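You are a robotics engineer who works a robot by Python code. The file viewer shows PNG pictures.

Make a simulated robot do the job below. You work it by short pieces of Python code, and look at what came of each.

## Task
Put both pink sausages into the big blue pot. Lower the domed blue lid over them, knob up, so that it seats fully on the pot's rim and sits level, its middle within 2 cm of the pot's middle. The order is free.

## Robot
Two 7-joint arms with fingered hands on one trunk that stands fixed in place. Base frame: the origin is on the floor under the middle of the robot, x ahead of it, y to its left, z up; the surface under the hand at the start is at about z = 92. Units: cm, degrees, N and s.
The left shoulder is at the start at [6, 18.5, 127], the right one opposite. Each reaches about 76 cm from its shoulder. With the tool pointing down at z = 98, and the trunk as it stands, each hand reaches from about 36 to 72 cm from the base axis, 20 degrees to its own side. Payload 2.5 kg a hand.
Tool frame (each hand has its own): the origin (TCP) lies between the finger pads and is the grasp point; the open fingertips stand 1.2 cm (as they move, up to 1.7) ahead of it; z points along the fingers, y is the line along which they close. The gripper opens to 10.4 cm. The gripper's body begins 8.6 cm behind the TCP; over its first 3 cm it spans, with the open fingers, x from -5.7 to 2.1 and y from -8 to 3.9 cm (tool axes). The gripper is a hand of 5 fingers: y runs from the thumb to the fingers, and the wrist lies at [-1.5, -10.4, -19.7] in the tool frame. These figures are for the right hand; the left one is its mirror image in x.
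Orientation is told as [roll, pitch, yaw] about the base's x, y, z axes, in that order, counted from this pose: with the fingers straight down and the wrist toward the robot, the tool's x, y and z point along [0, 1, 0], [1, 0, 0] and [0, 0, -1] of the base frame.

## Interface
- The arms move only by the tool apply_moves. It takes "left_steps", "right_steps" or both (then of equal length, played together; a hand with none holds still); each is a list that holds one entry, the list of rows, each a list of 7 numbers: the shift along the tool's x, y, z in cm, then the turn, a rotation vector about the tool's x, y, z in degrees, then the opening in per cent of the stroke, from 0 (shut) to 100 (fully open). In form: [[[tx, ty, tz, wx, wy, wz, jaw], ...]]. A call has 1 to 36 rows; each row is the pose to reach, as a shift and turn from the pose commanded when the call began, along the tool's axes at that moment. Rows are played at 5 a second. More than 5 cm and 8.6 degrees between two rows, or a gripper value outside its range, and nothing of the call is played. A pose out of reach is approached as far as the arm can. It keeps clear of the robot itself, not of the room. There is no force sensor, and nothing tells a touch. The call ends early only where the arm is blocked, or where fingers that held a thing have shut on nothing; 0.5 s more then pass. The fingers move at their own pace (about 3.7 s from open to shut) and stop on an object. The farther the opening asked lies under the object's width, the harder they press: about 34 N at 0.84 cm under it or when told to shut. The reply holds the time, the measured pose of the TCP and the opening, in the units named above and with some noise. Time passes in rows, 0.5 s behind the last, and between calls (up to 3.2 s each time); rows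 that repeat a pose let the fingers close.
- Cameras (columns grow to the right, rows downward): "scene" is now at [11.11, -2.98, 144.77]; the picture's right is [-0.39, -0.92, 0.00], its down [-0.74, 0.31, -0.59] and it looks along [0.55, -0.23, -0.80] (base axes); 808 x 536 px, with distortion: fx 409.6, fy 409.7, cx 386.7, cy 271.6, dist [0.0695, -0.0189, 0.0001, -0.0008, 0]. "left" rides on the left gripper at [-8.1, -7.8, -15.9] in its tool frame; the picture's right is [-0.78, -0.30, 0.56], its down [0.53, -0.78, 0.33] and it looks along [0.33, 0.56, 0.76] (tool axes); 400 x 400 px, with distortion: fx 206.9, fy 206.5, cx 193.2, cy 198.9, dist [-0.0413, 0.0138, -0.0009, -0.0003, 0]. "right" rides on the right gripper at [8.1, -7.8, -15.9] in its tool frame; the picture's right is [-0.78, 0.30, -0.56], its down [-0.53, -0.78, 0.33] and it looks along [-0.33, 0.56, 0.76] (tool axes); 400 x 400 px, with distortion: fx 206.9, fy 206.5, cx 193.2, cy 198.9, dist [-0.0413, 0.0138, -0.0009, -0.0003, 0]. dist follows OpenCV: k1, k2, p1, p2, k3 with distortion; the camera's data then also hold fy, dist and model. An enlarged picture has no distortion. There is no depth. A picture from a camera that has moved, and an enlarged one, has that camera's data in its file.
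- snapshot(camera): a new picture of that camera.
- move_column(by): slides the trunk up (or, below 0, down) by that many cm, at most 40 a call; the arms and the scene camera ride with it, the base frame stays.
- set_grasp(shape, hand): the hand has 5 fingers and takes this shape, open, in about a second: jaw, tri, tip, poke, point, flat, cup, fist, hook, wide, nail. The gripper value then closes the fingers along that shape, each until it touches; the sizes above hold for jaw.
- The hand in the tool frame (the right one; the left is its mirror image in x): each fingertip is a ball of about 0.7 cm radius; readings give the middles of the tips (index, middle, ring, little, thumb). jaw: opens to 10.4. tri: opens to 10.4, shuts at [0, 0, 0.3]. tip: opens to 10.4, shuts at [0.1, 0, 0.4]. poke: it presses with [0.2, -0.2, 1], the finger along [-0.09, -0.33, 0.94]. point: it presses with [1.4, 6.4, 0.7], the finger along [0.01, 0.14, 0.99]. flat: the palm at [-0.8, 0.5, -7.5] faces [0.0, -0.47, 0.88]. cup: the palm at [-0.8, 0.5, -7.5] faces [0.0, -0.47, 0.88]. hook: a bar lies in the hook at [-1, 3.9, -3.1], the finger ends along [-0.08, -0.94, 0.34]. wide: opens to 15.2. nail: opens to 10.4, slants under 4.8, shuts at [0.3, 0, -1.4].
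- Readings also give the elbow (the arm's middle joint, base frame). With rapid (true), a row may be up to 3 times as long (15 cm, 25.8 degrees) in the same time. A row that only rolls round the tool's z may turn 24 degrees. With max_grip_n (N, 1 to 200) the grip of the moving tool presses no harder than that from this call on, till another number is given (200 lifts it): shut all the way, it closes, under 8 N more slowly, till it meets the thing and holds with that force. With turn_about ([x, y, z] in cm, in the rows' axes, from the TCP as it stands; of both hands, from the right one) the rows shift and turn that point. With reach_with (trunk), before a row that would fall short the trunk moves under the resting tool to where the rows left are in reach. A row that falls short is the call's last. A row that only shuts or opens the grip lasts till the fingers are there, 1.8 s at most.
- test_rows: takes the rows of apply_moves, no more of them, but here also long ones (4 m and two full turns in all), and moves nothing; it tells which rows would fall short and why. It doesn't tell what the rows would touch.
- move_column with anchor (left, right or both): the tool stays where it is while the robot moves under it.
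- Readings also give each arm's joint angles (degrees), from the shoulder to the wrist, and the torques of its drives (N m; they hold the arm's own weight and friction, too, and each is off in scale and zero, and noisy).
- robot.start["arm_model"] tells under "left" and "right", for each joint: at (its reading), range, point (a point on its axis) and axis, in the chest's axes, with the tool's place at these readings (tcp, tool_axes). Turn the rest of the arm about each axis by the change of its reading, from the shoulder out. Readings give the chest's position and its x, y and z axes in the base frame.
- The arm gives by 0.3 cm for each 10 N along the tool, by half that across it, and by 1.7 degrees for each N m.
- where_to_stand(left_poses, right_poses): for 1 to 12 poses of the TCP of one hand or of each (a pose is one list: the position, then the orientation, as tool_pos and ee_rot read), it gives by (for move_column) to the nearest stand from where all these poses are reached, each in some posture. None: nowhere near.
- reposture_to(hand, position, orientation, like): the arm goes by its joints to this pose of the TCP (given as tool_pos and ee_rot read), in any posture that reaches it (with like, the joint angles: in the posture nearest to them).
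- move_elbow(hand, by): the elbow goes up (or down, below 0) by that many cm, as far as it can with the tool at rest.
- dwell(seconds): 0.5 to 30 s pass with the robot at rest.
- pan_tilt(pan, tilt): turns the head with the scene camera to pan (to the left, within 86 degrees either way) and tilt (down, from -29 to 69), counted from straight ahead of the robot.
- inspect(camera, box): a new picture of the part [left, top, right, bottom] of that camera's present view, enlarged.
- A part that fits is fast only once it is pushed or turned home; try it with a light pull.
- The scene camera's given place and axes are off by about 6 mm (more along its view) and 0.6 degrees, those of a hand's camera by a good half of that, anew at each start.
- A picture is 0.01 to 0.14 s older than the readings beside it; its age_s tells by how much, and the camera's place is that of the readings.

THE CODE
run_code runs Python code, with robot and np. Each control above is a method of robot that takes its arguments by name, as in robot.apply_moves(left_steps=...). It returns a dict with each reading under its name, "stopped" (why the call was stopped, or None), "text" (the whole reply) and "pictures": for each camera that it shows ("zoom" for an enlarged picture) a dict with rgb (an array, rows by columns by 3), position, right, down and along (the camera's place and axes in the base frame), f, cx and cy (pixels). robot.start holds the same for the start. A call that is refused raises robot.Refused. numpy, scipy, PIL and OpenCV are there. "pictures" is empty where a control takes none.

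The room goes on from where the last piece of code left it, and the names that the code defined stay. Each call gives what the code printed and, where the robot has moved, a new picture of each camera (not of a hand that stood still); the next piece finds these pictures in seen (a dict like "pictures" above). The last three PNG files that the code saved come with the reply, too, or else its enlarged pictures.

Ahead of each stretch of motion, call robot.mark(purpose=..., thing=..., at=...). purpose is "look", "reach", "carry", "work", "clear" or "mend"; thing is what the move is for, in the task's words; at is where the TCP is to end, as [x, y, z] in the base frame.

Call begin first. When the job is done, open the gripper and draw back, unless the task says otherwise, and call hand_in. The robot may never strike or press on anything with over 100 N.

Request:
begin()

```text
The code runs in /workdir/runs/start0.
clock: 0.0
left_tool_pos: [54.89, 6.95, 131.21]
left_ee_rot: [0.0, 0.0, 0.1]
left_grip_width: 10.37
left_shape: jaw
left_fingertips: [[-0.58, 5.84, 0.34], [1.15, 5.92, 0.42], [2.83, 5.96, 0.1], [4.28, 5.7, -1.92], [0.0, -5.86, 0.2]]
left_joint angles: [93.6, 4.2, -30.9, 67.0, 30.8, -115.1, 29.2]
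left_joint torques: [11.07, 1.79, 3.28, 3.25, -0.22, 0.71, 0.0]
left_elbow: [33.09, 19.43, 130.46]
right_tool_pos: [38.15, -37.18, 137.62]
right_ee_rot: [-0.1, 0.1, 0.1]
right_grip_width: 10.36
right_shape: jaw
right_fingertips: [[0.62, 5.84, 0.36], [-1.08, 5.87, 0.41], [-2.75, 5.87, -0.02], [-4.27, 5.72, -1.91], [0.05, -5.95, 0.2]]
right_joint angles: [124.0, 66.9, -61.7, 83.1, 85.4, -115.2, 14.8]
right_joint torques: [6.14, -4.36, 3.08, 0.34, -0.13, 0.8, 0.05]
right_elbow: [15.21, -42.61, 134.57]
trunk travel left (down, up): [-66.5, 27.5]
chest position: [0.1, -0.0, 126.95]
chest axes: [[1.0, -0.0002, 0.0], [0.0002, 1.0, 0.0], [0.0, 0.0, 1.0]]
head pan, tilt: [-22.7, 53.5]
at 0 s; pictures: scene, right, left
```

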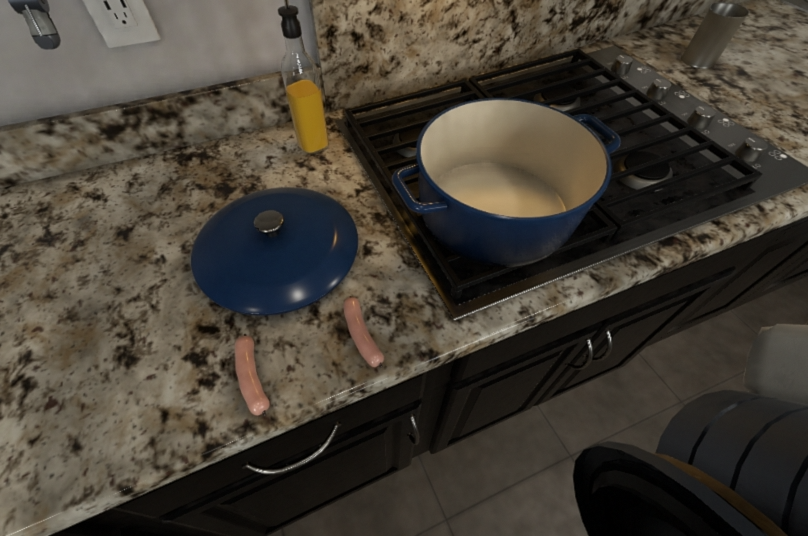

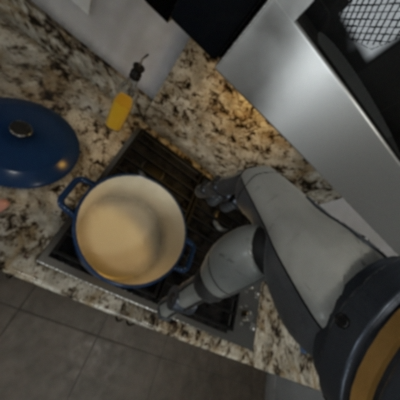

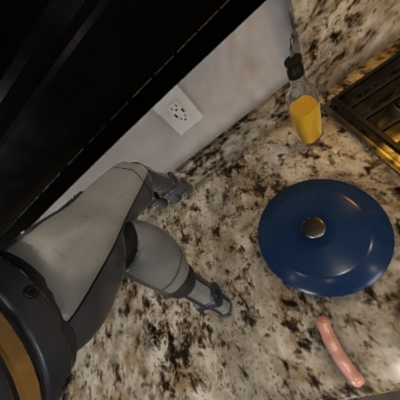

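```python
import json
s=robot.start
print(s.keys())
for k,p in s['pictures'].items():
    print(k,{a:(b if a!='rgb' else b.shape) for a,b in p.items()})
print(json.dumps(s['arm_model'],default=str))
z1=robot.inspect(camera='scene',box=[170,170,400,430])
z2=robot.inspect(camera='scene',box=[380,80,640,290])
for z in (z1,z2):
    print({a:(b if a!='rgb' else b.shape) for a,b in z['pictures']['zoom'].items()})
```

```text
dict_keys(['stopped', 'text', 'clock', 'left_tool_pos', 'left_ee_rot', 'left_grip_width', 'left_shape', 'left_fingertips', 'left_joint angles', 'left_joint torques', 'left_elbow', 'right_tool_pos', 'right_ee_rot', 'right_grip_width', 'right_shape', 'right_fingertips', 'right_joint angles', 'right_joint torques', 'right_elbow', 'trunk travel left (down, up)', 'chest position', 'chest axes', 'head pan, tilt', 'pictures', 'arm_model'])
scene {'position': array([ 11.11,  -2.98, 144.77]), 'right': array([-0.3855, -0.9227,  0.    ]), 'down': array([-0.742 ,  0.31  , -0.5944]), 'along': array([ 0.5484, -0.2292, -0.8042]), 'f': 409.6, 'cx': 386.7, 'cy': 271.6, 'fy': 409.7, 'dist': array([ 0.0695, -0.0189,  0.0001, -0.0008,  0.    ]), 'model': 'radial', 'age_s': 0.022, 'rgb': (536, 808, 3)}
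right {'position': array([ 30.22, -28.96, 153.57]), 'right': array([ 0.2962, -0.7765,  0.5561]), 'down': array([-0.777 , -0.5344, -0.3325]), 'along': array([ 0.5554, -0.3336, -0.7618]), 'f': 206.9, 'cx': 193.2, 'cy': 198.9, 'fy': 206.5, 'dist': array([-0.0413,  0.0138, -0.0009, -0.0003,  0.    ]), 'model': 'radial', 'age_s': 0.03, 'rgb': (400, 400, 3)}
left {'position': array([ 47.08,  -1.03, 147.19]), 'right': array([-0.297 , -0.7755, -0.5572]), 'down': array([-0.7763,  0.5358, -0.332 ]), 'along': array([ 0.556 ,  0.334 , -0.7612]), 'f': 206.9, 'cx': 193.2, 'cy': 198.9, 'fy': 206.5, 'dist': array([-0.0413,  0.0138, -0.0009, -0.0003,  0.    ]), 'model': 'radial', 'age_s': 0.042, 'rgb': (400, 400, 3)}
{"left": {"at": [93.55, 4.23, -30.88, 66.96, 30.78, -115.14, 29.24], "range": [[-66.0, 170.0], [-23.0, 147.0], [-147.0, 147.0], [2.0, 144.0], [-164.0, 164.0], [-115.0, 115.0], [-172.0, 172.0]], "point": [[6.0, 12.62, 0.0], [6.0, 18.5, 0.0], [14.06, 19.1, 0.5], [32.84, 19.47, 3.39], [37.81, 16.33, 9.61], [44.45, 8.51, 24.01], [47.75, 8.51, 19.62]], "axis": [[0.0, -1.0, 0.0], [-0.062, 0.0, 0.9981], [-0.9954, -0.0738, -0.0618], [0.095, -0.8559, -0.5084], [-0.3753, 0.4422, -0.8146], [-0.3902, -0.8726, -0.2939], [-0.6017, 0.0, 0.7987]], "slides": [false, false, false, false, false, false, false], "tcp": [54.89, 7.01, 4.28], "tool_axes": [[-0.0001, 1.0, -0.0001], [1.0, 0.0001, -0.0002], [-0.0002, -0.0001, -1.0]]}, "right": {"at": [124.04, 66.91, -61.75, 83.05, 85.41, -115.17, 14.83], "range": [[-66.0, 170.0], [-23.0, 147.0], [-147.0, 147.0], [2.0, 144.0], [-164.0, 164.0], [-115.0, 115.0], [-172.0, 172.0]], "point": [[6.0, -12.62, 0.0], [6.0, -18.5, 0.0], [8.63, -25.95, 1.78], [15.59, -42.65, 7.62], [19.82, -42.63, 15.05], [27.65, -38.54, 30.37], [30.96, -38.54, 25.98]], "axis": [[0.0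, -1.0, 0.0], [0.5597, 0.0, -0.8287], [0.3249, -0.9199, 0.2195], [-0.8539, -0.1856, 0.4862], [0.4429, 0.2316, 0.8662], [0.2042, -0.9667, 0.1541], [0.6018, -0.0002, -0.7987]], "slides": [false, false, false, false, false, false, false], "tcp": [38.09, -37.04, 10.64], "tool_axes": [[0.0003, 1.0, 0.0], [1.0, -0.0003, 0.0], [0.0, 0.0, -1.0]]}}
{'position': array([ 11.11,  -2.98, 144.77]), 'right': array([-0.3855, -0.9227,  0.    ]), 'down': array([-0.742 ,  0.31  , -0.5944]), 'along': array([ 0.5484, -0.2292, -0.8042]), 'f': 855.5, 'cx': 612.1, 'cy': 211.1, 'age_s': 0.022, 'rgb': (539, 808, 3)}
{'position': array([ 11.11,  -2.98, 144.77]), 'right': array([-0.3855, -0.9227,  0.    ]), 'down': array([-0.742 ,  0.31  , -0.5944]), 'along': array([ 0.5484, -0.2292, -0.8042]), 'f': 1064.5, 'cx': 90.5, 'cy': 490.8, 'age_s': 0.022, 'rgb': (539, 808, 3)}
at 0 s; pictures: 002_zoom.png, 003_zoom.png
```

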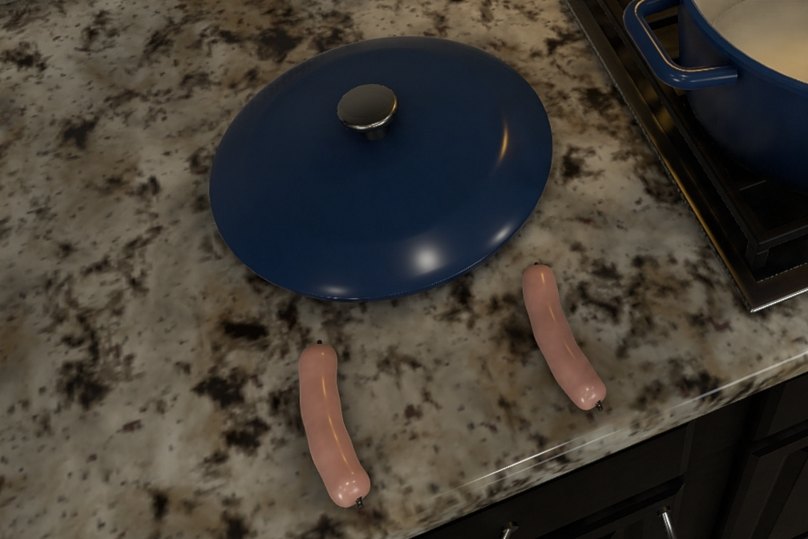

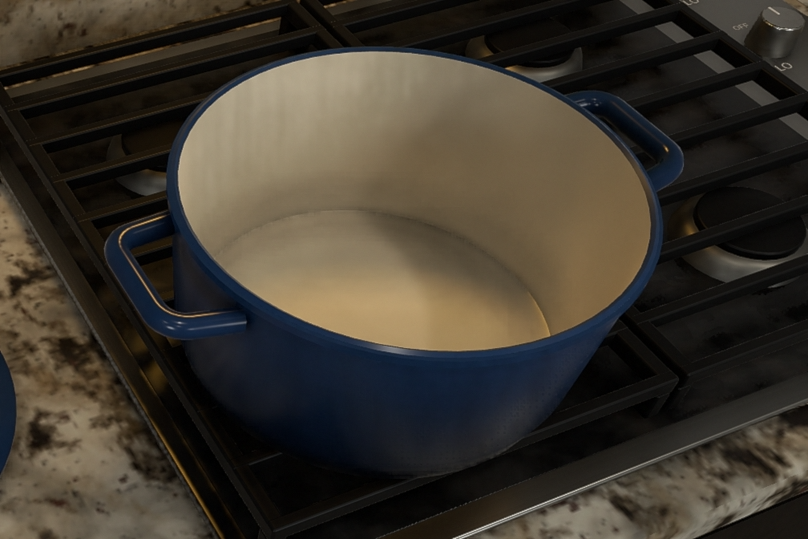

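```python
z3=robot.inspect(camera='left',box=[230,160,400,400])
z4=robot.inspect(camera='right',box=[40,150,220,310])
z5=robot.inspect(camera='scene',box=[230,195,310,250])
for z in (z3,z4,z5):
    print({a:(b if a!='rgb' else b.shape) for a,b in z['pictures']['zoom'].items()})
```

```text
{'position': array([ 47.08,  -1.03, 147.19]), 'right': array([-0.297 , -0.7755, -0.5572]), 'down': array([-0.7763,  0.5358, -0.332 ]), 'along': array([ 0.556 ,  0.334 , -0.7612]), 'f': 332.9, 'cx': 54.3, 'cy': 64.2, 'age_s': 0.042, 'rgb': (400, 400, 3)}
{'position': array([ 30.22, -28.96, 153.57]), 'right': array([ 0.2962, -0.7765,  0.5561]), 'down': array([-0.777 , -0.5344, -0.3325]), 'along': array([ 0.5554, -0.3336, -0.7618]), 'f': 448.5, 'cx': 341.0, 'cy': 129.8, 'age_s': 0.03, 'rgb': (400, 400, 3)}
{'position': array([ 11.11,  -2.98, 144.77]), 'right': array([-0.3855, -0.9227,  0.    ]), 'down': array([-0.742 ,  0.31  , -0.5944]), 'along': array([ 0.5484, -0.2292, -0.8042]), 'f': 4024.1, 'cx': 1540.0, 'cy': 748.3, 'age_s': 0.022, 'rgb': (539, 808, 3)}
at 0 s; pictures: 004_zoom.png, 005_zoom.png, 006_zoom.png
```

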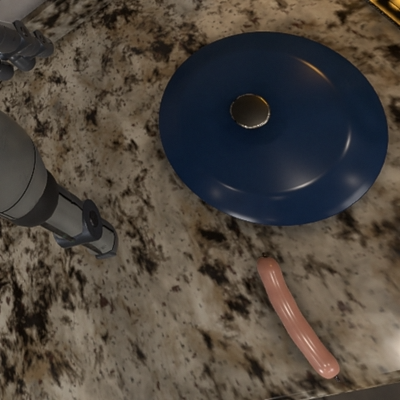

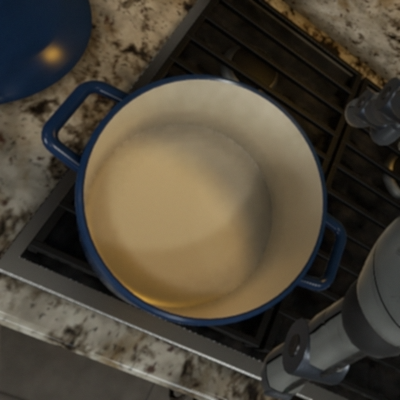

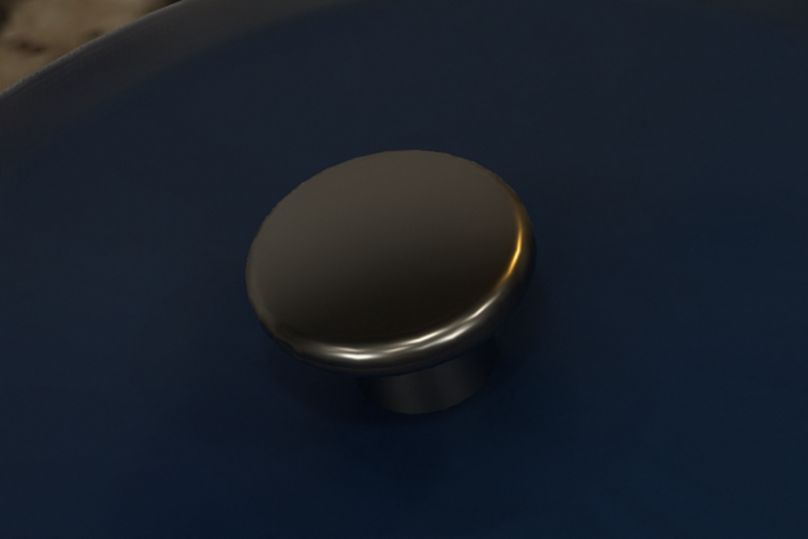

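```python
import cv2
from PIL import Image, ImageDraw
from scipy.optimize import least_squares
from scipy.spatial.transform import Rotation as Rot
Z=[None]+[z['pictures']['zoom'] for z in (z1,z2,z3,z4,z5)]
S0=s['pictures']
def Kd(p):
    K=np.array([[p['f'],0,p['cx']],[0,p.get('fy',p['f']),p['cy']],[0,0,1.]])
    return K,np.array(p.get('dist',np.zeros(5)),float)
def Rc(p): return np.array([p['right'],p['down'],p['along']]).T
def ray(p,uv):
    K,d=Kd(p)
    n=cv2.undistortPoints(np.array([[uv]],float),K,d)[0,0]
    v=Rc(p)@np.array([n[0],n[1],1.]); return np.array(p['position'],float),v/np.linalg.norm(v)
def onz(p,uv,z):
    o,v=ray(p,uv); return o+v*(z-o[2])/v[2]
def proj(p,X):
    X=np.atleast_2d(X).astype(float); K,d=Kd(p)
    c=(X-p['position'])@Rc(p)
    return cv2.projectPoints(c,np.zeros(3),np.zeros(3),K,d)[0][:,0]
def tri(*obs):
    A=np.zeros((3,3));b=np.zeros(3);rs=[]
    for p,uv in obs:
        o,v=ray(p,uv);M=np.eye(3)-np.outer(v,v);A+=M;b+=M@o;rs.append((o,M))
    X=np.linalg.solve(A,b)
    return X.round(2),[round(float(np.linalg.norm(M@(X-o))),2) for o,M in rs]
print('knob',tri((Z[5],(388,252)),(Z[3],(250,110))), tri((Z[5],(388,252)),(Z[3],(250,110)),(S0['right'],(21,129))))
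print('s1 far',tri((Z[1],(319,342)),(Z[3],(264,255))))
print('s1 near',tri((Z[1],(360,502)),(Z[3],(337,377))))
for uv in [(319,358),(320,400),(330,450),(349,488),(539,279),(549,325),(566,362),(588,394)]:
    print(uv,onz(Z[1],uv,93.2).round(2))
for i in (3,4):
    Image.fromarray(Z[i]['rgb']).resize((1200,1200),Image.BICUBIC).save(f'big{i}.png')
```

```text
knob (array([58.95, -3.15, 98.16]), [0.04, 0.04]) (array([58.96, -3.22, 97.84]), [0.23, 0.12, 0.31])
s1 far (array([43.93,  5.06, 92.96]), [0.26, 0.26])
s1 near (array([32.19,  4.94, 93.  ]), [0.3, 0.3])
(319, 358) [42.58  5.   93.2 ]
(320, 400) [39.57  5.53 93.2 ]
(330, 450) [36.    5.61 93.2 ]
(349, 488) [33.2   5.04 93.2 ]
(539, 279) [ 42.76 -10.6   93.2 ]
(549, 325) [39.02 -9.98 93.2 ]
(566, 362) [ 35.97 -10.06  93.2 ]
(588, 394) [ 33.29 -10.56  93.2 ]
at 0 s; pictures: big3.png, big4.png
```

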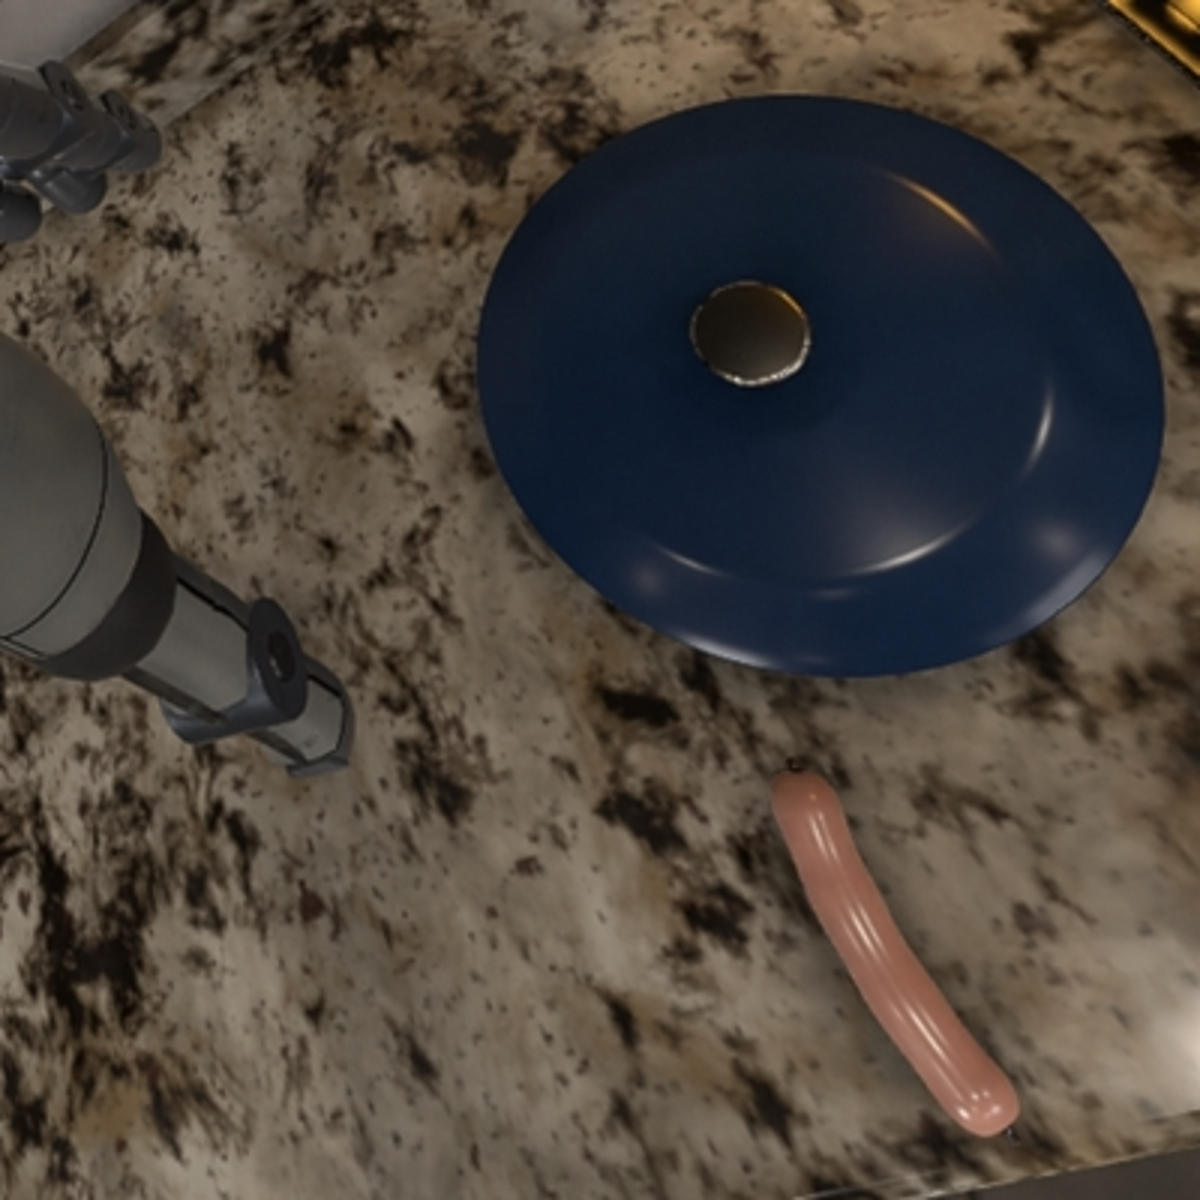

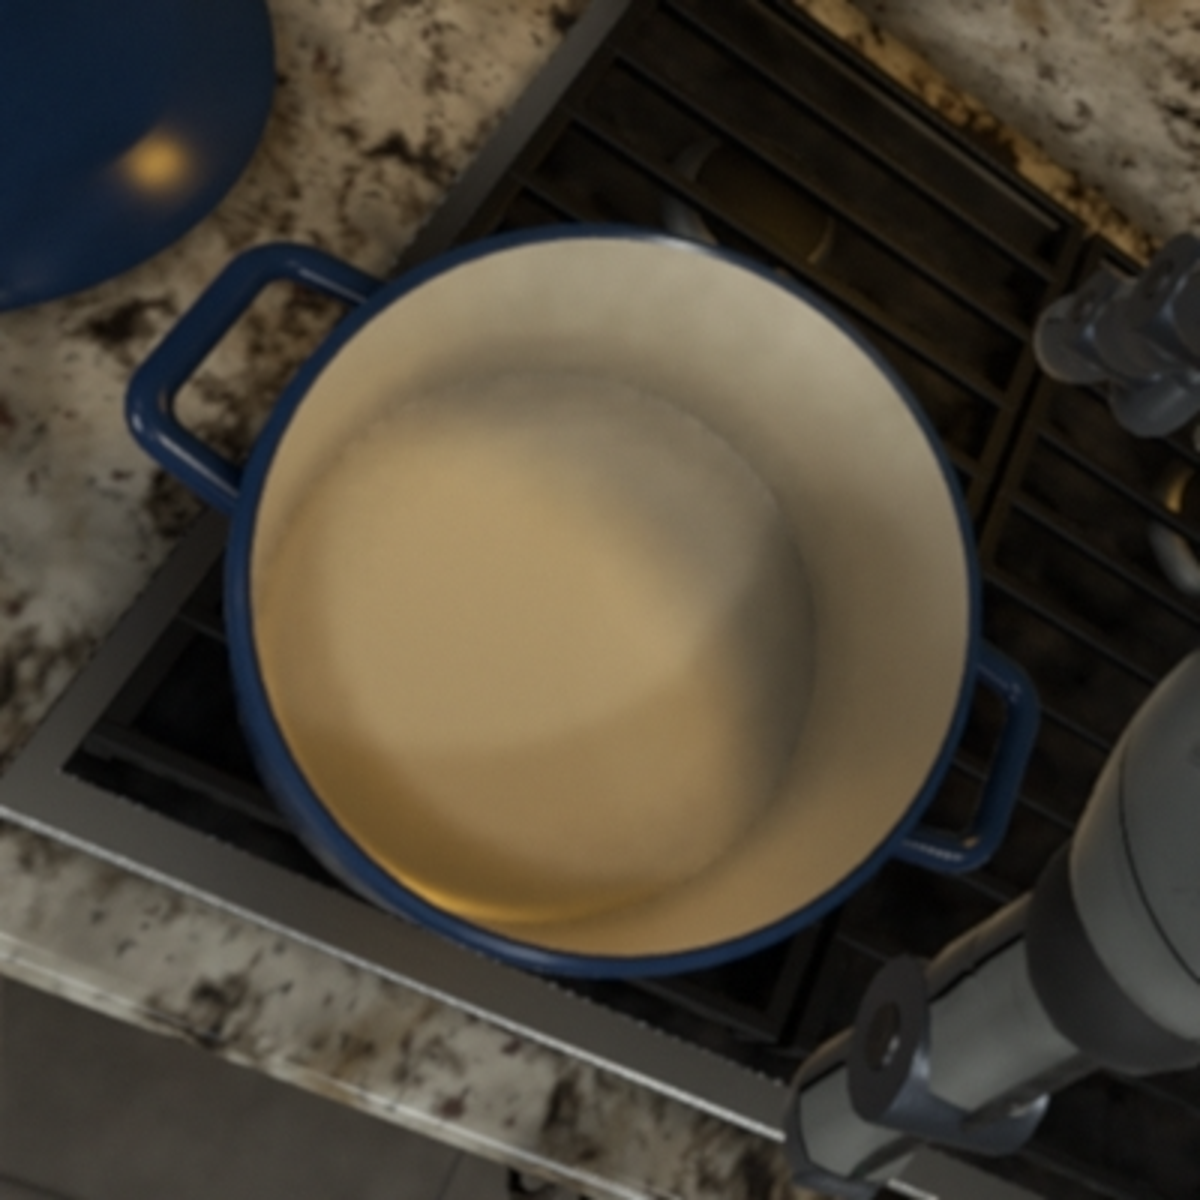

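```python
from scipy import ndimage as ndi
def contour(mask,seed):
    lab,n=ndi.label(mask); m=ndi.binary_fill_holes(lab==lab[seed[1],seed[0]])
    c=max(cv2.findContours(m.astype(np.uint8),cv2.RETR_EXTERNAL,cv2.CHAIN_APPROX_NONE)[0],key=len)[:,0]
    return c.astype(float)
def cream(p):
    a=p['rgb'].astype(int); return ndi.binary_opening((a[...,0]>a[...,2]+8)&(a[...,0]>45),iterations=2)
def blue(p):
    a=ndi.gaussian_filter(p['rgb'].astype(float),(0.7,0.7,0)); return ndi.binary_opening((a[...,2]>a[...,0]+2),iterations=2)
def onz_many(p,uv,z):
    K,d=Kd(p); n=cv2.undistortPoints(np.array(uv,float)[:,None],K,d)[:,0]
    v=np.c_[n,np.ones(len(n))]@Rc(p).T; o=np.array(p['position'])
    return o+v*((z-o[2])/v[:,2])[:,None]
def fitc(obs,x0,zfix=None):
    def f(x):
        z=x[2] if zfix is None else zfix
        return np.concatenate([(np.linalg.norm(onz_many(p,c,z)[:,:2]-x[:2],axis=1)-x[3]) for p,c in obs])
    r=least_squares(f,x0,loss='soft_l1',f_scale=0.1); return r.x.round(2),np.median(abs(r.fun)).round(3)
c2=contour(cream(Z[2]),(420,200)); c4=contour(cream(Z[4]),(200,200))
print('pot',fitc([(Z[2],c2),(Z[4],c4)],[45,-35,108,12]))
for z in (106,107,108,109): print(z,fitc([(Z[2],c2)],[45,-35,z,12],z),fitc([(Z[4],c4)],[45,-35,z,12],z))
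l1=contour(blue(Z[1]),(380,200)); l3=contour(blue(Z[3]),(250,160))
print('lid',fitc([(Z[1],l1),(Z[3],l3)],[59,-3,93,12]))
for z in (92,92.5,93,94): print(z,fitc([(Z[1],l1)],[59,-3,z,12],z),fitc([(Z[3],l3)],[59,-3,z,12],z))
f2=np.array([(222,248),(260,224),(330,209),(400,215),(470,243),(520,282),(548,325)],float)
f4=np.array([(420,398),(560,368),(680,410),(770,495),(815,620),(790,770),(700,875),(290,550)],float)/3
print('floor',fitc([(Z[2],f2),(Z[4],f4)],[45,-35,97,11]))
k5=np.array([(246,275),(262,222),(320,171),(410,150),(480,168),(525,210),(536,250),(520,305),(470,350),(380,376),(310,365),(262,325)],float)
for z in (97.4,97.7,98): print('knob',fitc([(Z[5],k5)],[59,-3,z,2],z))
st=np.array([(357,380),(375,402),(420,413),(465,400),(490,378),(498,355)],float)
for z in (95,95.5,96,96.5): print('stem',fitc([(Z[5],st)],[59,-3,z,1],z))
# counter features
for a,b in [((244,328),(632/3,703/3)),((215,390),(645/3,822/3))]:
    print(tri((Z[1],a),(Z[3],b)))
print('bottle',tri((S0['scene'],(289,12)),(S0['left'],(294,61))),onz(S0['scene'],(314,146),92))
for uv in [(420,530),(800,370)]: print('edge',onz(Z[1],uv,92))
for uv in [(302,400),(338,400)]: print('w',onz(Z[1],uv,93.1))
```

```text
pot (array([ 48.61, -37.71, 108.09,  12.72]), np.float64(0.142))
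106 (array([ 50.89, -39.55, 106.06,  13.41]), np.float64(0.074)) (array([ 48.82, -38.65, 105.76,  13.27]), np.float64(0.027))
107 (array([ 49.86, -38.6 , 107.  ,  13.07]), np.float64(0.072)) (array([ 48.43, -38.44, 107.  ,  12.99]), np.float64(0.026))
108 (array([ 48.84, -37.66, 108.  ,  12.72]), np.float64(0.07)) (array([ 48.04, -38.24, 107.95,  12.71]), np.float64(0.025))
109 (array([ 47.81, -36.72, 109.06,  12.37]), np.float64(0.068)) (array([ 47.64, -38.04, 109.12,  12.43]), np.float64(0.025))
lid (array([58.82, -3.14, 92.55, 13.44]), np.float64(0.083))
92 (array([59.29, -3.18, 92.85, 13.51]), np.float64(0.063)) (array([58.97, -3.02, 92.  , 13.68]), np.float64(0.032))
92.5 (array([58.84, -3.18, 92.89, 13.39]), np.float64(0.062)) (array([58.87, -3.  , 92.53, 13.56]), np.float64(0.032))
93 (array([58.38, -3.18, 93.84, 13.26]), np.float64(0.062)) (array([58.76, -2.99, 93.08, 13.44]), np.float64(0.032))
94 (array([57.47, -3.17, 94.  , 13.  ]), np.float64(0.061)) (array([58.54, -2.95, 94.  , 13.19]), np.float64(0.031))
floor (array([ 48.72, -38.15,  97.19,  10.95]), np.float64(0.263))
knob (array([59.51, -3.19, 97.37,  2.39]), np.float64(0.083))
knob (array([59.21, -3.19, 97.7 ,  2.38]), np.float64(0.083))
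knob (array([58.9 , -3.19, 97.89,  2.36]), np.float64(0.082))
stem (array([59.53, -3.24, 94.82,  1.17]), np.float64(0.004))
stem (array([59.05, -3.24, 95.5 ,  1.16]), np.float64(0.004))
stem (array([58.56, -3.24, 96.  ,  1.14]), np.float64(0.004))
stem (array([58.07, -3.23, 96.5 ,  1.13]), np.float64(0.004))
(array([48.02, 10.01, 91.49]), [0.33, 0.33])
(array([43.67, 12.13, 91.94]), [0.09, 0.09])
bottle (array([ 82.51, -16.62, 116.38]), [0.22, 0.22]) [ 82.35251845 -16.61786357  92.        ]
edge [29.54615049  1.83242916 92.        ]
edge [ 29.91413725 -24.57491028  92.        ]
w [40.06985131  6.61489652 93.1       ]
w [39.17381429  4.47021855 93.1       ]
at 0 s; pictures: none, as the robot has not moved
```

```python
for k in ('left','right'):
    a=(255*(S0[k]['rgb']/255.)**0.55).astype(np.uint8)
    Image.fromarray(a).resize((1200,1200),Image.BICUBIC).save(f'big_{k}.png')
```

```text
at 0 s; pictures: big_left.png, big_right.png
```

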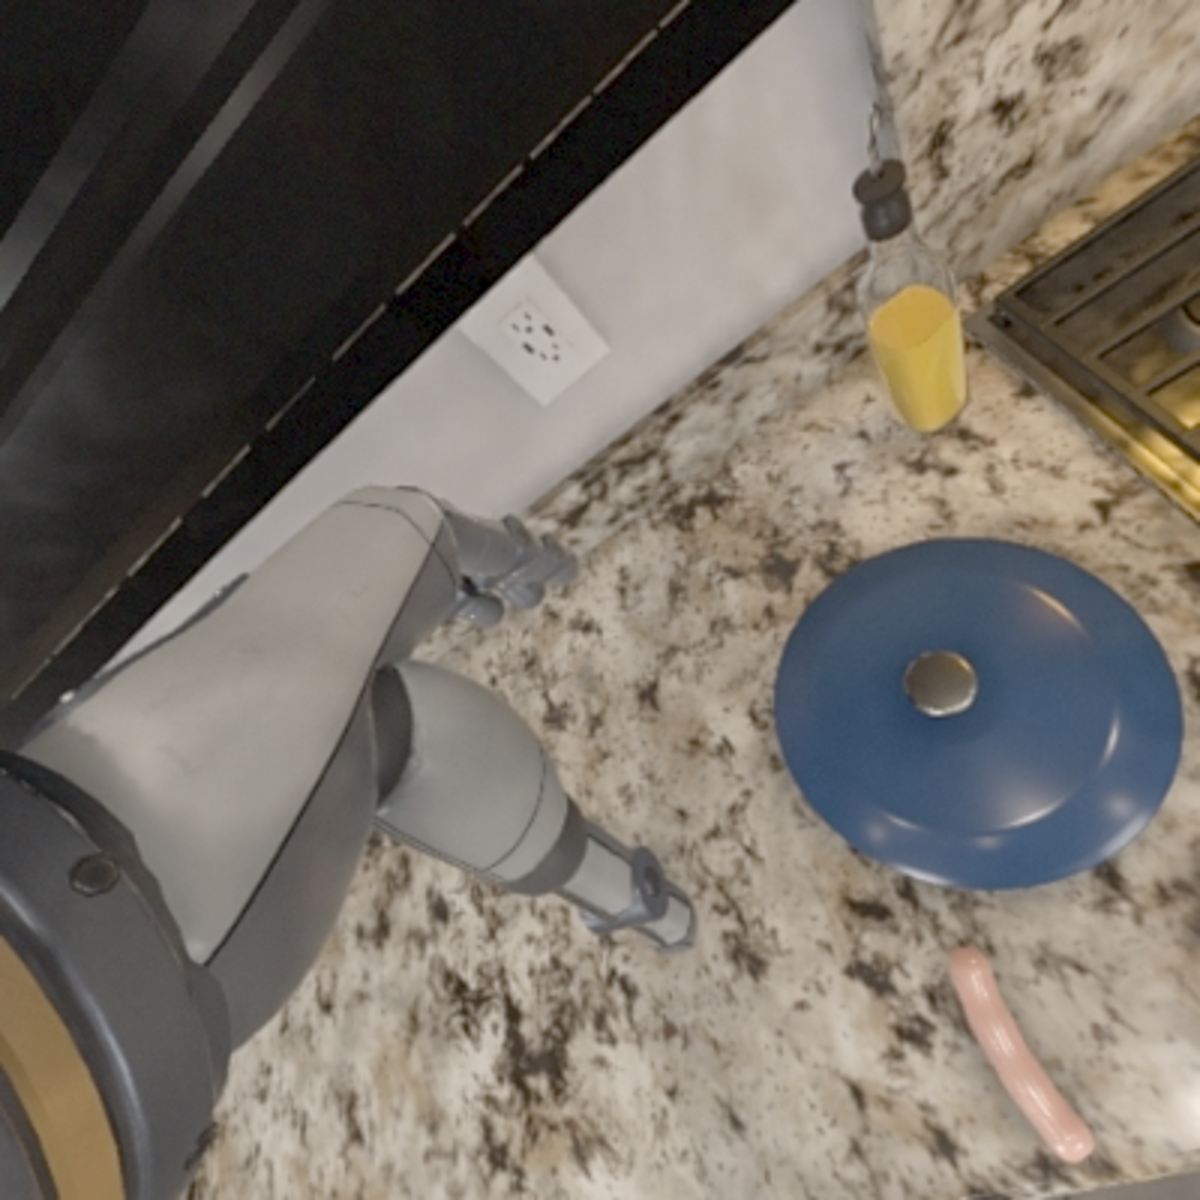

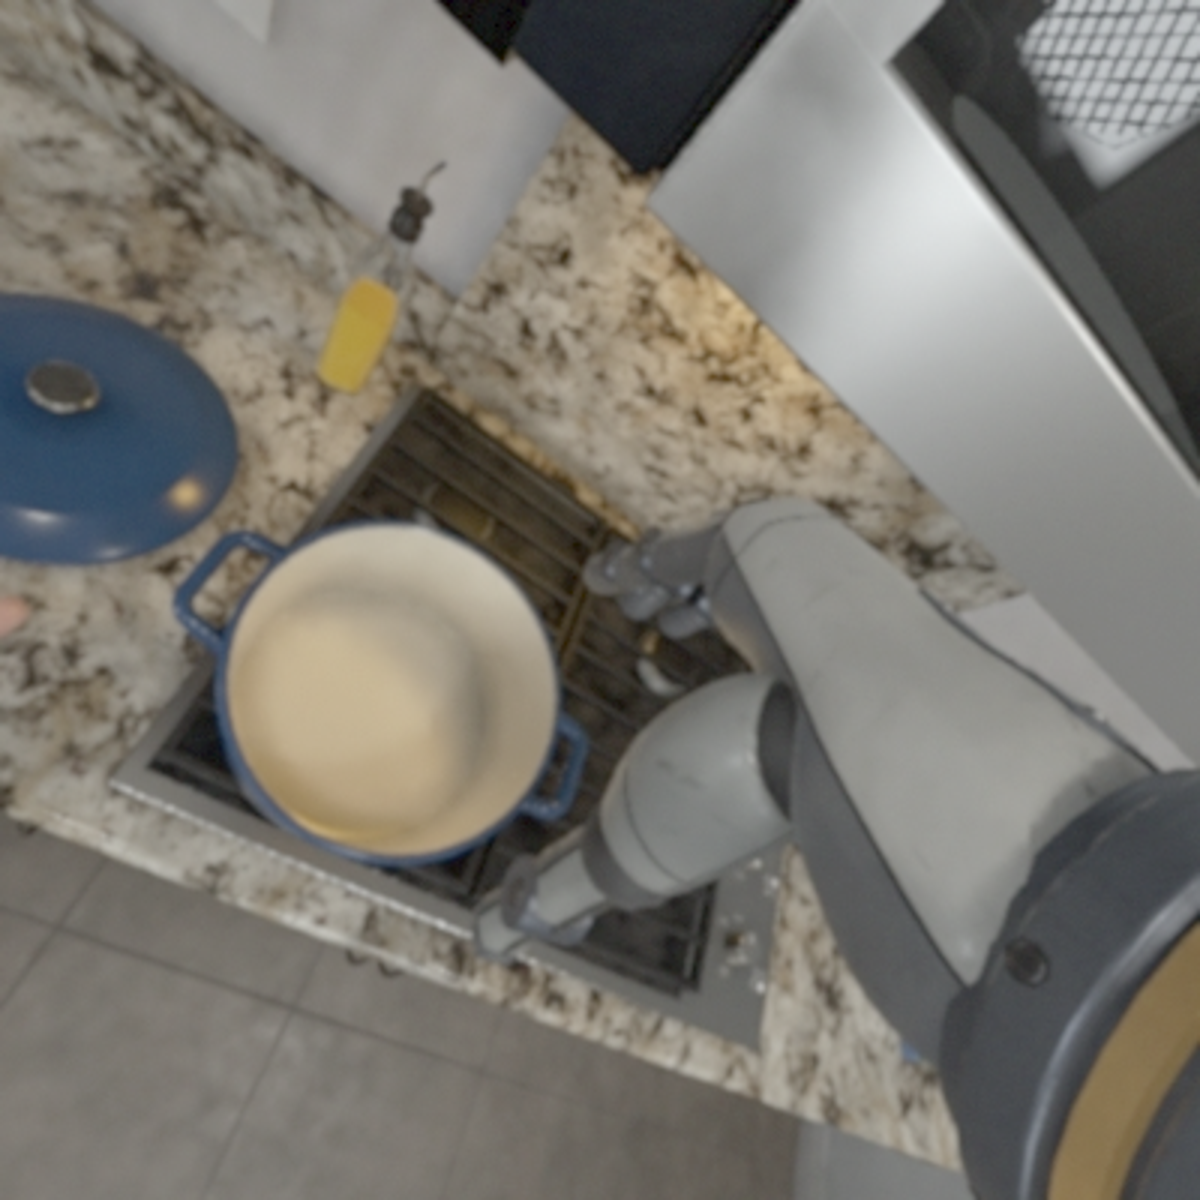

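```python
for k,uvs in (('left',[(795,0),(530,250),(300,470)]),('right',[(440,3),(503,65),(648,207),(1030,592),(515,55),(645,175)])):
    for uv in uvs:
        o,v=ray(S0[k],np.array(uv)/3.); print(k,uv,(v/v[0]).round(3),[ (o+v*(x-o[0])/v[0]).round(1) for x in (50,55,65)])
AM=s['arm_model']
def fk(hand,q,chest=np.array([0.1,0,126.95])):
    m=AM[hand];R=np.eye(3);t=np.zeros(3);pts=[]
    for i in range(7):
        a=np.array(m['axis'][i]);p=np.array(m['point'][i]);pts.append(R@p+t+chest)
        Ri=Rot.from_rotvec(a/np.linalg.norm(a)*np.radians(q[i]-m['at'][i])).as_matrix()
        t=R@(p-Ri@p)+t;R=R@Ri
    return R@np.array(m['tcp'])+t+chest,R@np.array(m['tool_axes']).T,np.array(pts)
R0=np.array([[0,1,0],[1,0,0],[0,0,-1.]]).T
def RPY(r): return Rot.from_euler('xyz',r,degrees=True).as_matrix()@R0
def toRPY(R): return Rot.from_matrix(R@R0.T).as_euler('xyz',degrees=True)
def ik(hand,p,R,q0,chest=np.array([0.1,0,126.95])):
    rg=np.array(AM[hand]['range'])
    def f(q):
        P,Rq,_=fk(hand,q,chest); return np.r_[P-p,30*Rot.from_matrix(Rq@R.T).as_rotvec(),0.002*(q-q0)]
    r=least_squares(f,np.clip(q0,rg[:,0]+.1,rg[:,1]-.1),bounds=(rg[:,0],rg[:,1])); return r.x,np.linalg.norm(r.fun[:6])
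q=np.array(s['right_joint angles'])
P=[[38,-10.1,105,0,0,90],[38,-10.1,93.3,0,0,90],[48,-38,114,0,0,70],[48,-38,99,0,0,70],[37.9,5.5,93.3,0,0,90],[58.9,-3.1,97,0,0,30],[58.9,-3.1,116,0,0,30],[48.3,-38,116,0,0,20]]
for p in P:
    q,e=ik('right',np.array(p[:3]),RPY(p[3:]),q); pts=fk('right',q)[2]
    print(p,q.round(0),round(e,2),'elbow',pts[3].round(0),'wrist',pts[5].round(0))
print(robot.where_to_stand(right_poses=P)['text'])
```

```text
left (795, 0) [ 1.    -0.388 -0.519] [array([ 50. ,  -2.2, 145.7]), array([ 55. ,  -4.1, 143.1]), array([ 65. ,  -8. , 137.9])]
left (530, 250) [ 1.     0.092 -0.519] [array([ 50. ,  -0.8, 145.7]), array([ 55. ,  -0.3, 143.1]), array([ 65. ,   0.6, 137.9])]
left (300, 470) [ 1.     0.677 -0.517] [array([ 50. ,   0.9, 145.7]), array([ 55. ,   4.3, 143.1]), array([ 65. ,  11.1, 137.9])]
right (440, 3) [ 1.     0.296 -0.45 ] [array([ 50. , -23.1, 144.7]), array([ 55. , -21.6, 142.4]), array([ 65. , -18.7, 137.9])]
right (503, 65) [ 1.     0.194 -0.45 ] [array([ 50. , -25.1, 144.7]), array([ 55. , -24.1, 142.4]), array([ 65. , -22.2, 137.9])]
right (648, 207) [ 1.    -0.074 -0.45 ] [array([ 50. , -30.4, 144.7]), array([ 55. , -30.8, 142.4]), array([ 65. , -31.5, 137.9])]
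right (1030, 592) [ 1.    -1.159 -0.446] [array([ 50. , -51.9, 144.7]), array([ 55. , -57.7, 142.5]), array([ 65. , -69.3, 138.1])]
right (515, 55) [ 1.     0.186 -0.43 ] [array([ 50. , -25.3, 145.1]), array([ 55. , -24.4, 142.9]), array([ 65. , -22.5, 138.6])]
right (645, 175) [ 1.    -0.042 -0.42 ] [array([ 50. , -29.8, 145.3]), array([ 55. , -30. , 143.2]), array([ 65. , -30.4, 139. ])]
[38, -10.1, 105, 0, 0, 90] [ 70.  56. -70. 110. 104. -68. -41.] 0.0 elbow [ 22. -40. 122.] wrist [ 40. -21. 125.]
[38, -10.1, 93.3, 0, 0, 90] [ 57.  53. -76. 103.  96. -55. -52.] 0.0 elbow [ 21. -39. 118.] wrist [ 40. -21. 113.]
[48, -38, 114, 0, 0, 70] [ 87.  58. -63.  47. 109. -99. -75.] 0.0 elbow [ 22. -41. 127.] wrist [ 46. -48. 134.]
[48, -38, 99, 0, 0, 70] [ 66.  57. -64.  46. 114. -83. -88.] 0.0 elbow [ 21. -40. 121.] wrist [ 46. -48. 119.]
[37.9, 5.5, 93.3, 0, 0, 90] [ 54.  24. -72.  96.  74. -60. -29.] 0.0 elbow [ 27. -28. 112.] wrist [ 39.  -5. 113.]
[58.9, -3.1, 97, 0, 0, 30] [ 63.  19. -64.  66.  52. -58.  13.] 0.0 elbow [ 30. -25. 116.] wrist [ 51. -10. 117.]
[58.9, -3.1, 116, 0, 0, 30] [ 84.  17. -58.  68.  63. -79.  13.] 0.0 elbow [ 32. -25. 125.] wrist [ 51. -10. 136.]
[48.3, -38, 116, 0, 0, 20] [ 72.  74. -47.  84.  90. -78. -12.] 0.0 elbow [ 15. -44. 125.] wrist [ 39. -43. 136.]
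by: 0.0
at 0 s; pictures: scene
```

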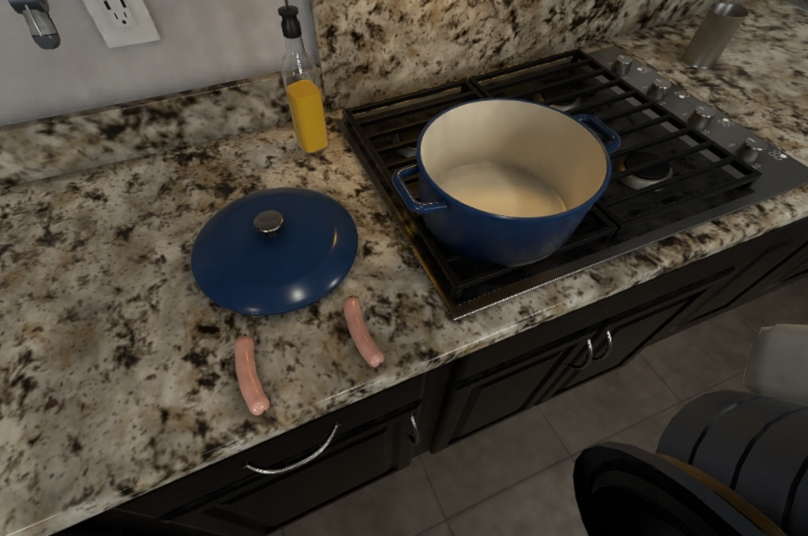

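```python
cmd={'p':np.array([38.17,-37.1,137.6]),'r':np.array([0,0,0.]),'g':100.}
def plan(wps,vmax=4.0,wmax=7.5,blend=4.0,ramp=2.5):
    # wps: list of [x,y,z,roll,pitch,yaw,grip]; rounded corners, eased speed
    W=[np.r_[cmd['p'],cmd['r'],cmd['g']]]+[np.array(w,float) for w in wps]
    bl=blend if np.ndim(blend) else [blend]*len(W)
    D=[W[0]]
    for i in range(1,len(W)-1):
        la=np.linalg.norm(W[i][:3]-W[i-1][:3]);lb=np.linalg.norm(W[i+1][:3]-W[i][:3])
        a=W[i]+(W[i-1]-W[i])*min(.5,bl[i-1]/la);b=W[i]+(W[i+1]-W[i])*min(.5,bl[i-1]/lb)
        st=D[-1];D+=[st+(a-st)*t for t in np.linspace(0,1,40)[1:]]
        D+=[(1-t)**2*a+2*t*(1-t)*W[i]+t*t*b for t in np.linspace(0,1,30)[1:]]
    st=D[-1];D+=[st+(W[-1]-st)*t for t in np.linspace(0,1,40)[1:]]
    D=np.array(D);RR=Rot.from_euler('xyz',D[:,3:6],degrees=True)
    ds=np.maximum(np.linalg.norm(np.diff(D[:,:3],axis=0),axis=1)/vmax,np.degrees((RR[1:]*RR[:-1].inv()).magnitude())/wmax)+1e-9
    L=np.r_[0,np.cumsum(ds)]
    n=max(2,int(np.ceil(L[-1])))
    while True:
        k=np.arange(n)+.5;v=np.minimum(1,np.minimum(k,n-k)/ramp+0.1)
        if v.sum()>=L[-1]:break
        n+=1
    u=np.cumsum(v)/v.sum()*L[-1]
    return np.array([np.interp(u,L,D[:,j]) for j in range(7)]).T
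def rows_of(T):
    R=RPY(cmd['r'])
    return [[float(x) for x in np.r_[R.T@(t[:3]-cmd['p']),np.degrees(Rot.from_matrix(R.T@RPY(t[3:6])).as_rotvec()),np.clip(t[6],0,100)]] for t in T]
def show(r):
    print('stopped',r['stopped'])
    for k in ('clock','right_tool_pos','right_ee_rot','right_grip_width','right_fingertips','right_joint angles','right_joint torques','right_elbow','chest position','left_tool_pos'): print(k,r.get(k))
def play(T,**kw):
    T=np.array(T,float)
    r=robot.apply_moves(right_steps=[rows_of(T)],**kw)
    cmd.update(p=T[-1,:3].copy(),r=T[-1,3:6].copy(),g=float(T[-1,6]))
    show(r)
    if r['stopped']: print(r['text'])
    return r
T=plan([[38,-14,114,0,0,80,65],[37.6,-10.1,101,0,0,90,55]],blend=8)
print(len(T)); t=robot.test_rows(right_steps=[rows_of(T)]); print(t['text'])
```

```text
16
every row is in reach
right fingertips at the last pose, as now bent (base frame): [[36.9, -4.2, 100.7], [38.6, -4.1, 100.6], [40.3, -4.1, 101.0], [41.8, -4.3, 102.9], [37.5, -15.9, 100.8]]
at 0 s; pictures: scene
```

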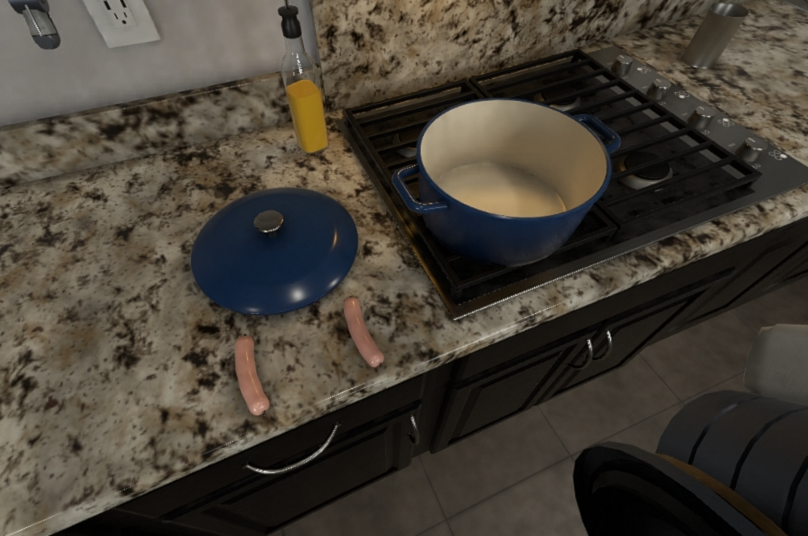

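```python
print(tri((Z[2],(117,243)),(Z[4],(268/3,262/3))),tri((Z[2],(168,325)),(Z[4],(148/3,412/3))))
for uv in [(255,245),(127,400),(140,440),(232,512)]: print(onz(Z[4],np.array(uv)/3,106.5).round(1))
for uv in [(105,250),(150,330),(180,340),(245,330)]: print(onz(Z[2],np.array(uv),106.5).round(1))
w=np.array(s['right_tool_pos'])+R0@np.array([-1.5,-10.4,-19.7]);ax=R0@np.array([0,.6018,.7987])
for uv in [(942,1040),(945,1100),(965,1190),(1190,772),(1150,775),(790,850),(920,590)]:
    o,v=ray(S0['right'],np.array(uv)/3);n=np.cross(v,ax);n/=np.linalg.norm(n)
    sol=np.linalg.solve(np.c_[v,-ax,n],w-o);print(uv,'dist',abs(sol[2]).round(1),'along',sol[1].round(1))
```

```text
(array([ 51.43, -21.77, 106.6 ]), [0.44, 0.44]) (array([ 45.21, -21.87, 106.18]), [0.4, 0.4])
[ 51.4 -21.4 106.5]
[ 44.8 -21.5 106.5]
[ 43.9 -22.5 106.5]
[ 43.3 -25.8 106.5]
[ 51.7 -20.8 106.5]
[ 45.3 -20.5 106.5]
[ 44.1 -21.6 106.5]
[ 43.5 -24.9 106.5]
(942, 1040) dist 2.5 along 9.3
(945, 1100) dist 2.9 along 8.8
(965, 1190) dist 3.4 along 8.1
(1190, 772) dist 2.1 along 8.9
(1150, 775) dist 1.9 along 9.3
(790, 850) dist 2.1 along 13.2
(920, 590) dist 3.4 along 13.3
at 0 s; pictures: none, as the robot has not moved
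```

```python
T=plan([[37,-14,114,-9,0,80,62],[37.5,-10.1,100.5,-10,0,90,52]],blend=8)
t=robot.test_rows(right_steps=[rows_of(T)]); print(t['text'])
if 'every row is in reach' in t['text']:
    robot.mark(purpose='reach',thing='pink sausage',at=[37.6,-10.1,93.8])
    r=play(T)
```

```text
every row is in reach
right fingertips at the last pose, as now bent (base frame): [[36.9, -4.2, 100.1], [38.6, -4.1, 100.3], [40.2, -4.1, 101.0], [41.3, -4.3, 103.2], [37.5, -15.9, 100.3]]
stopped None
clock 3.7
right_tool_pos [37.39, -10.04, 100.3]
right_ee_rot [-10.0, 0.0, 89.9]
right_grip_width 5.44
right_fingertips [[0.63, 3.5, 0.41], [-1.13, 3.42, 0.43], [-2.67, 3.47, -0.03], [-4.23, 3.36, -1.01], [0.0, -3.49, 0.27]]
right_joint angles [70.8, 61.4, -82.9, 119.2, 92.5, -50.4, -41.6]
right_joint torques [7.43, 1.2, 4.92, 1.51, 0.23, 0.77, 0.07]
right_elbow [19.91, -41.01, 122.41]
chest position [0.05, 0.09, 127.06]
left_tool_pos [54.89, 6.94, 131.2]
at 4 s; pictures: scene, right
```

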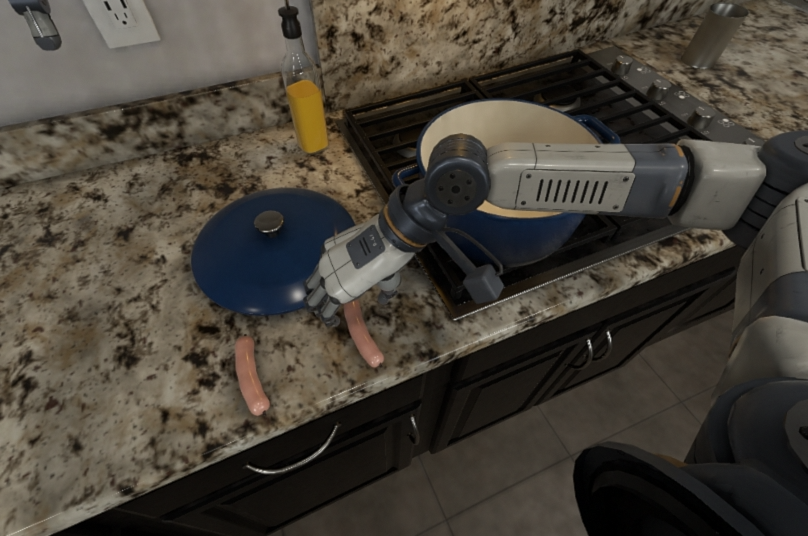

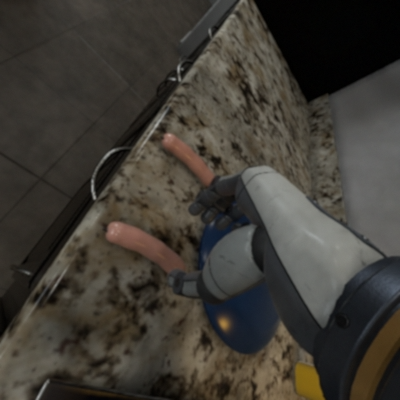

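```python
A=robot.inspect(camera='right',box=[85,115,265,305])['pictures']['zoom']
def overlay(p,pts,name,sc=3,lines=()):
    im=Image.fromarray(p['rgb']).resize((p['rgb'].shape[1]*sc,p['rgb'].shape[0]*sc),Image.BICUBIC);d=ImageDraw.Draw(im)
    for u in (proj(p,pts)+.5)*sc if len(pts) else []: d.ellipse([u[0]-3,u[1]-3,u[0]+3,u[1]+3],fill=(0,255,0))
    for l in lines: d.line([tuple(u) for u in (proj(p,l)+.5)*sc],fill=(255,0,0),width=1)
    im.save(name)
sp=np.array([onz(Z[1],uv,93.1) for uv in [(319,358),(320,400),(330,450),(349,488),(360,502),(539,279),(549,325),(566,362),(588,394),(600,406)]])
overlay(A,sp,'o.png')
```

```text
at 4 s; pictures: o.png
```

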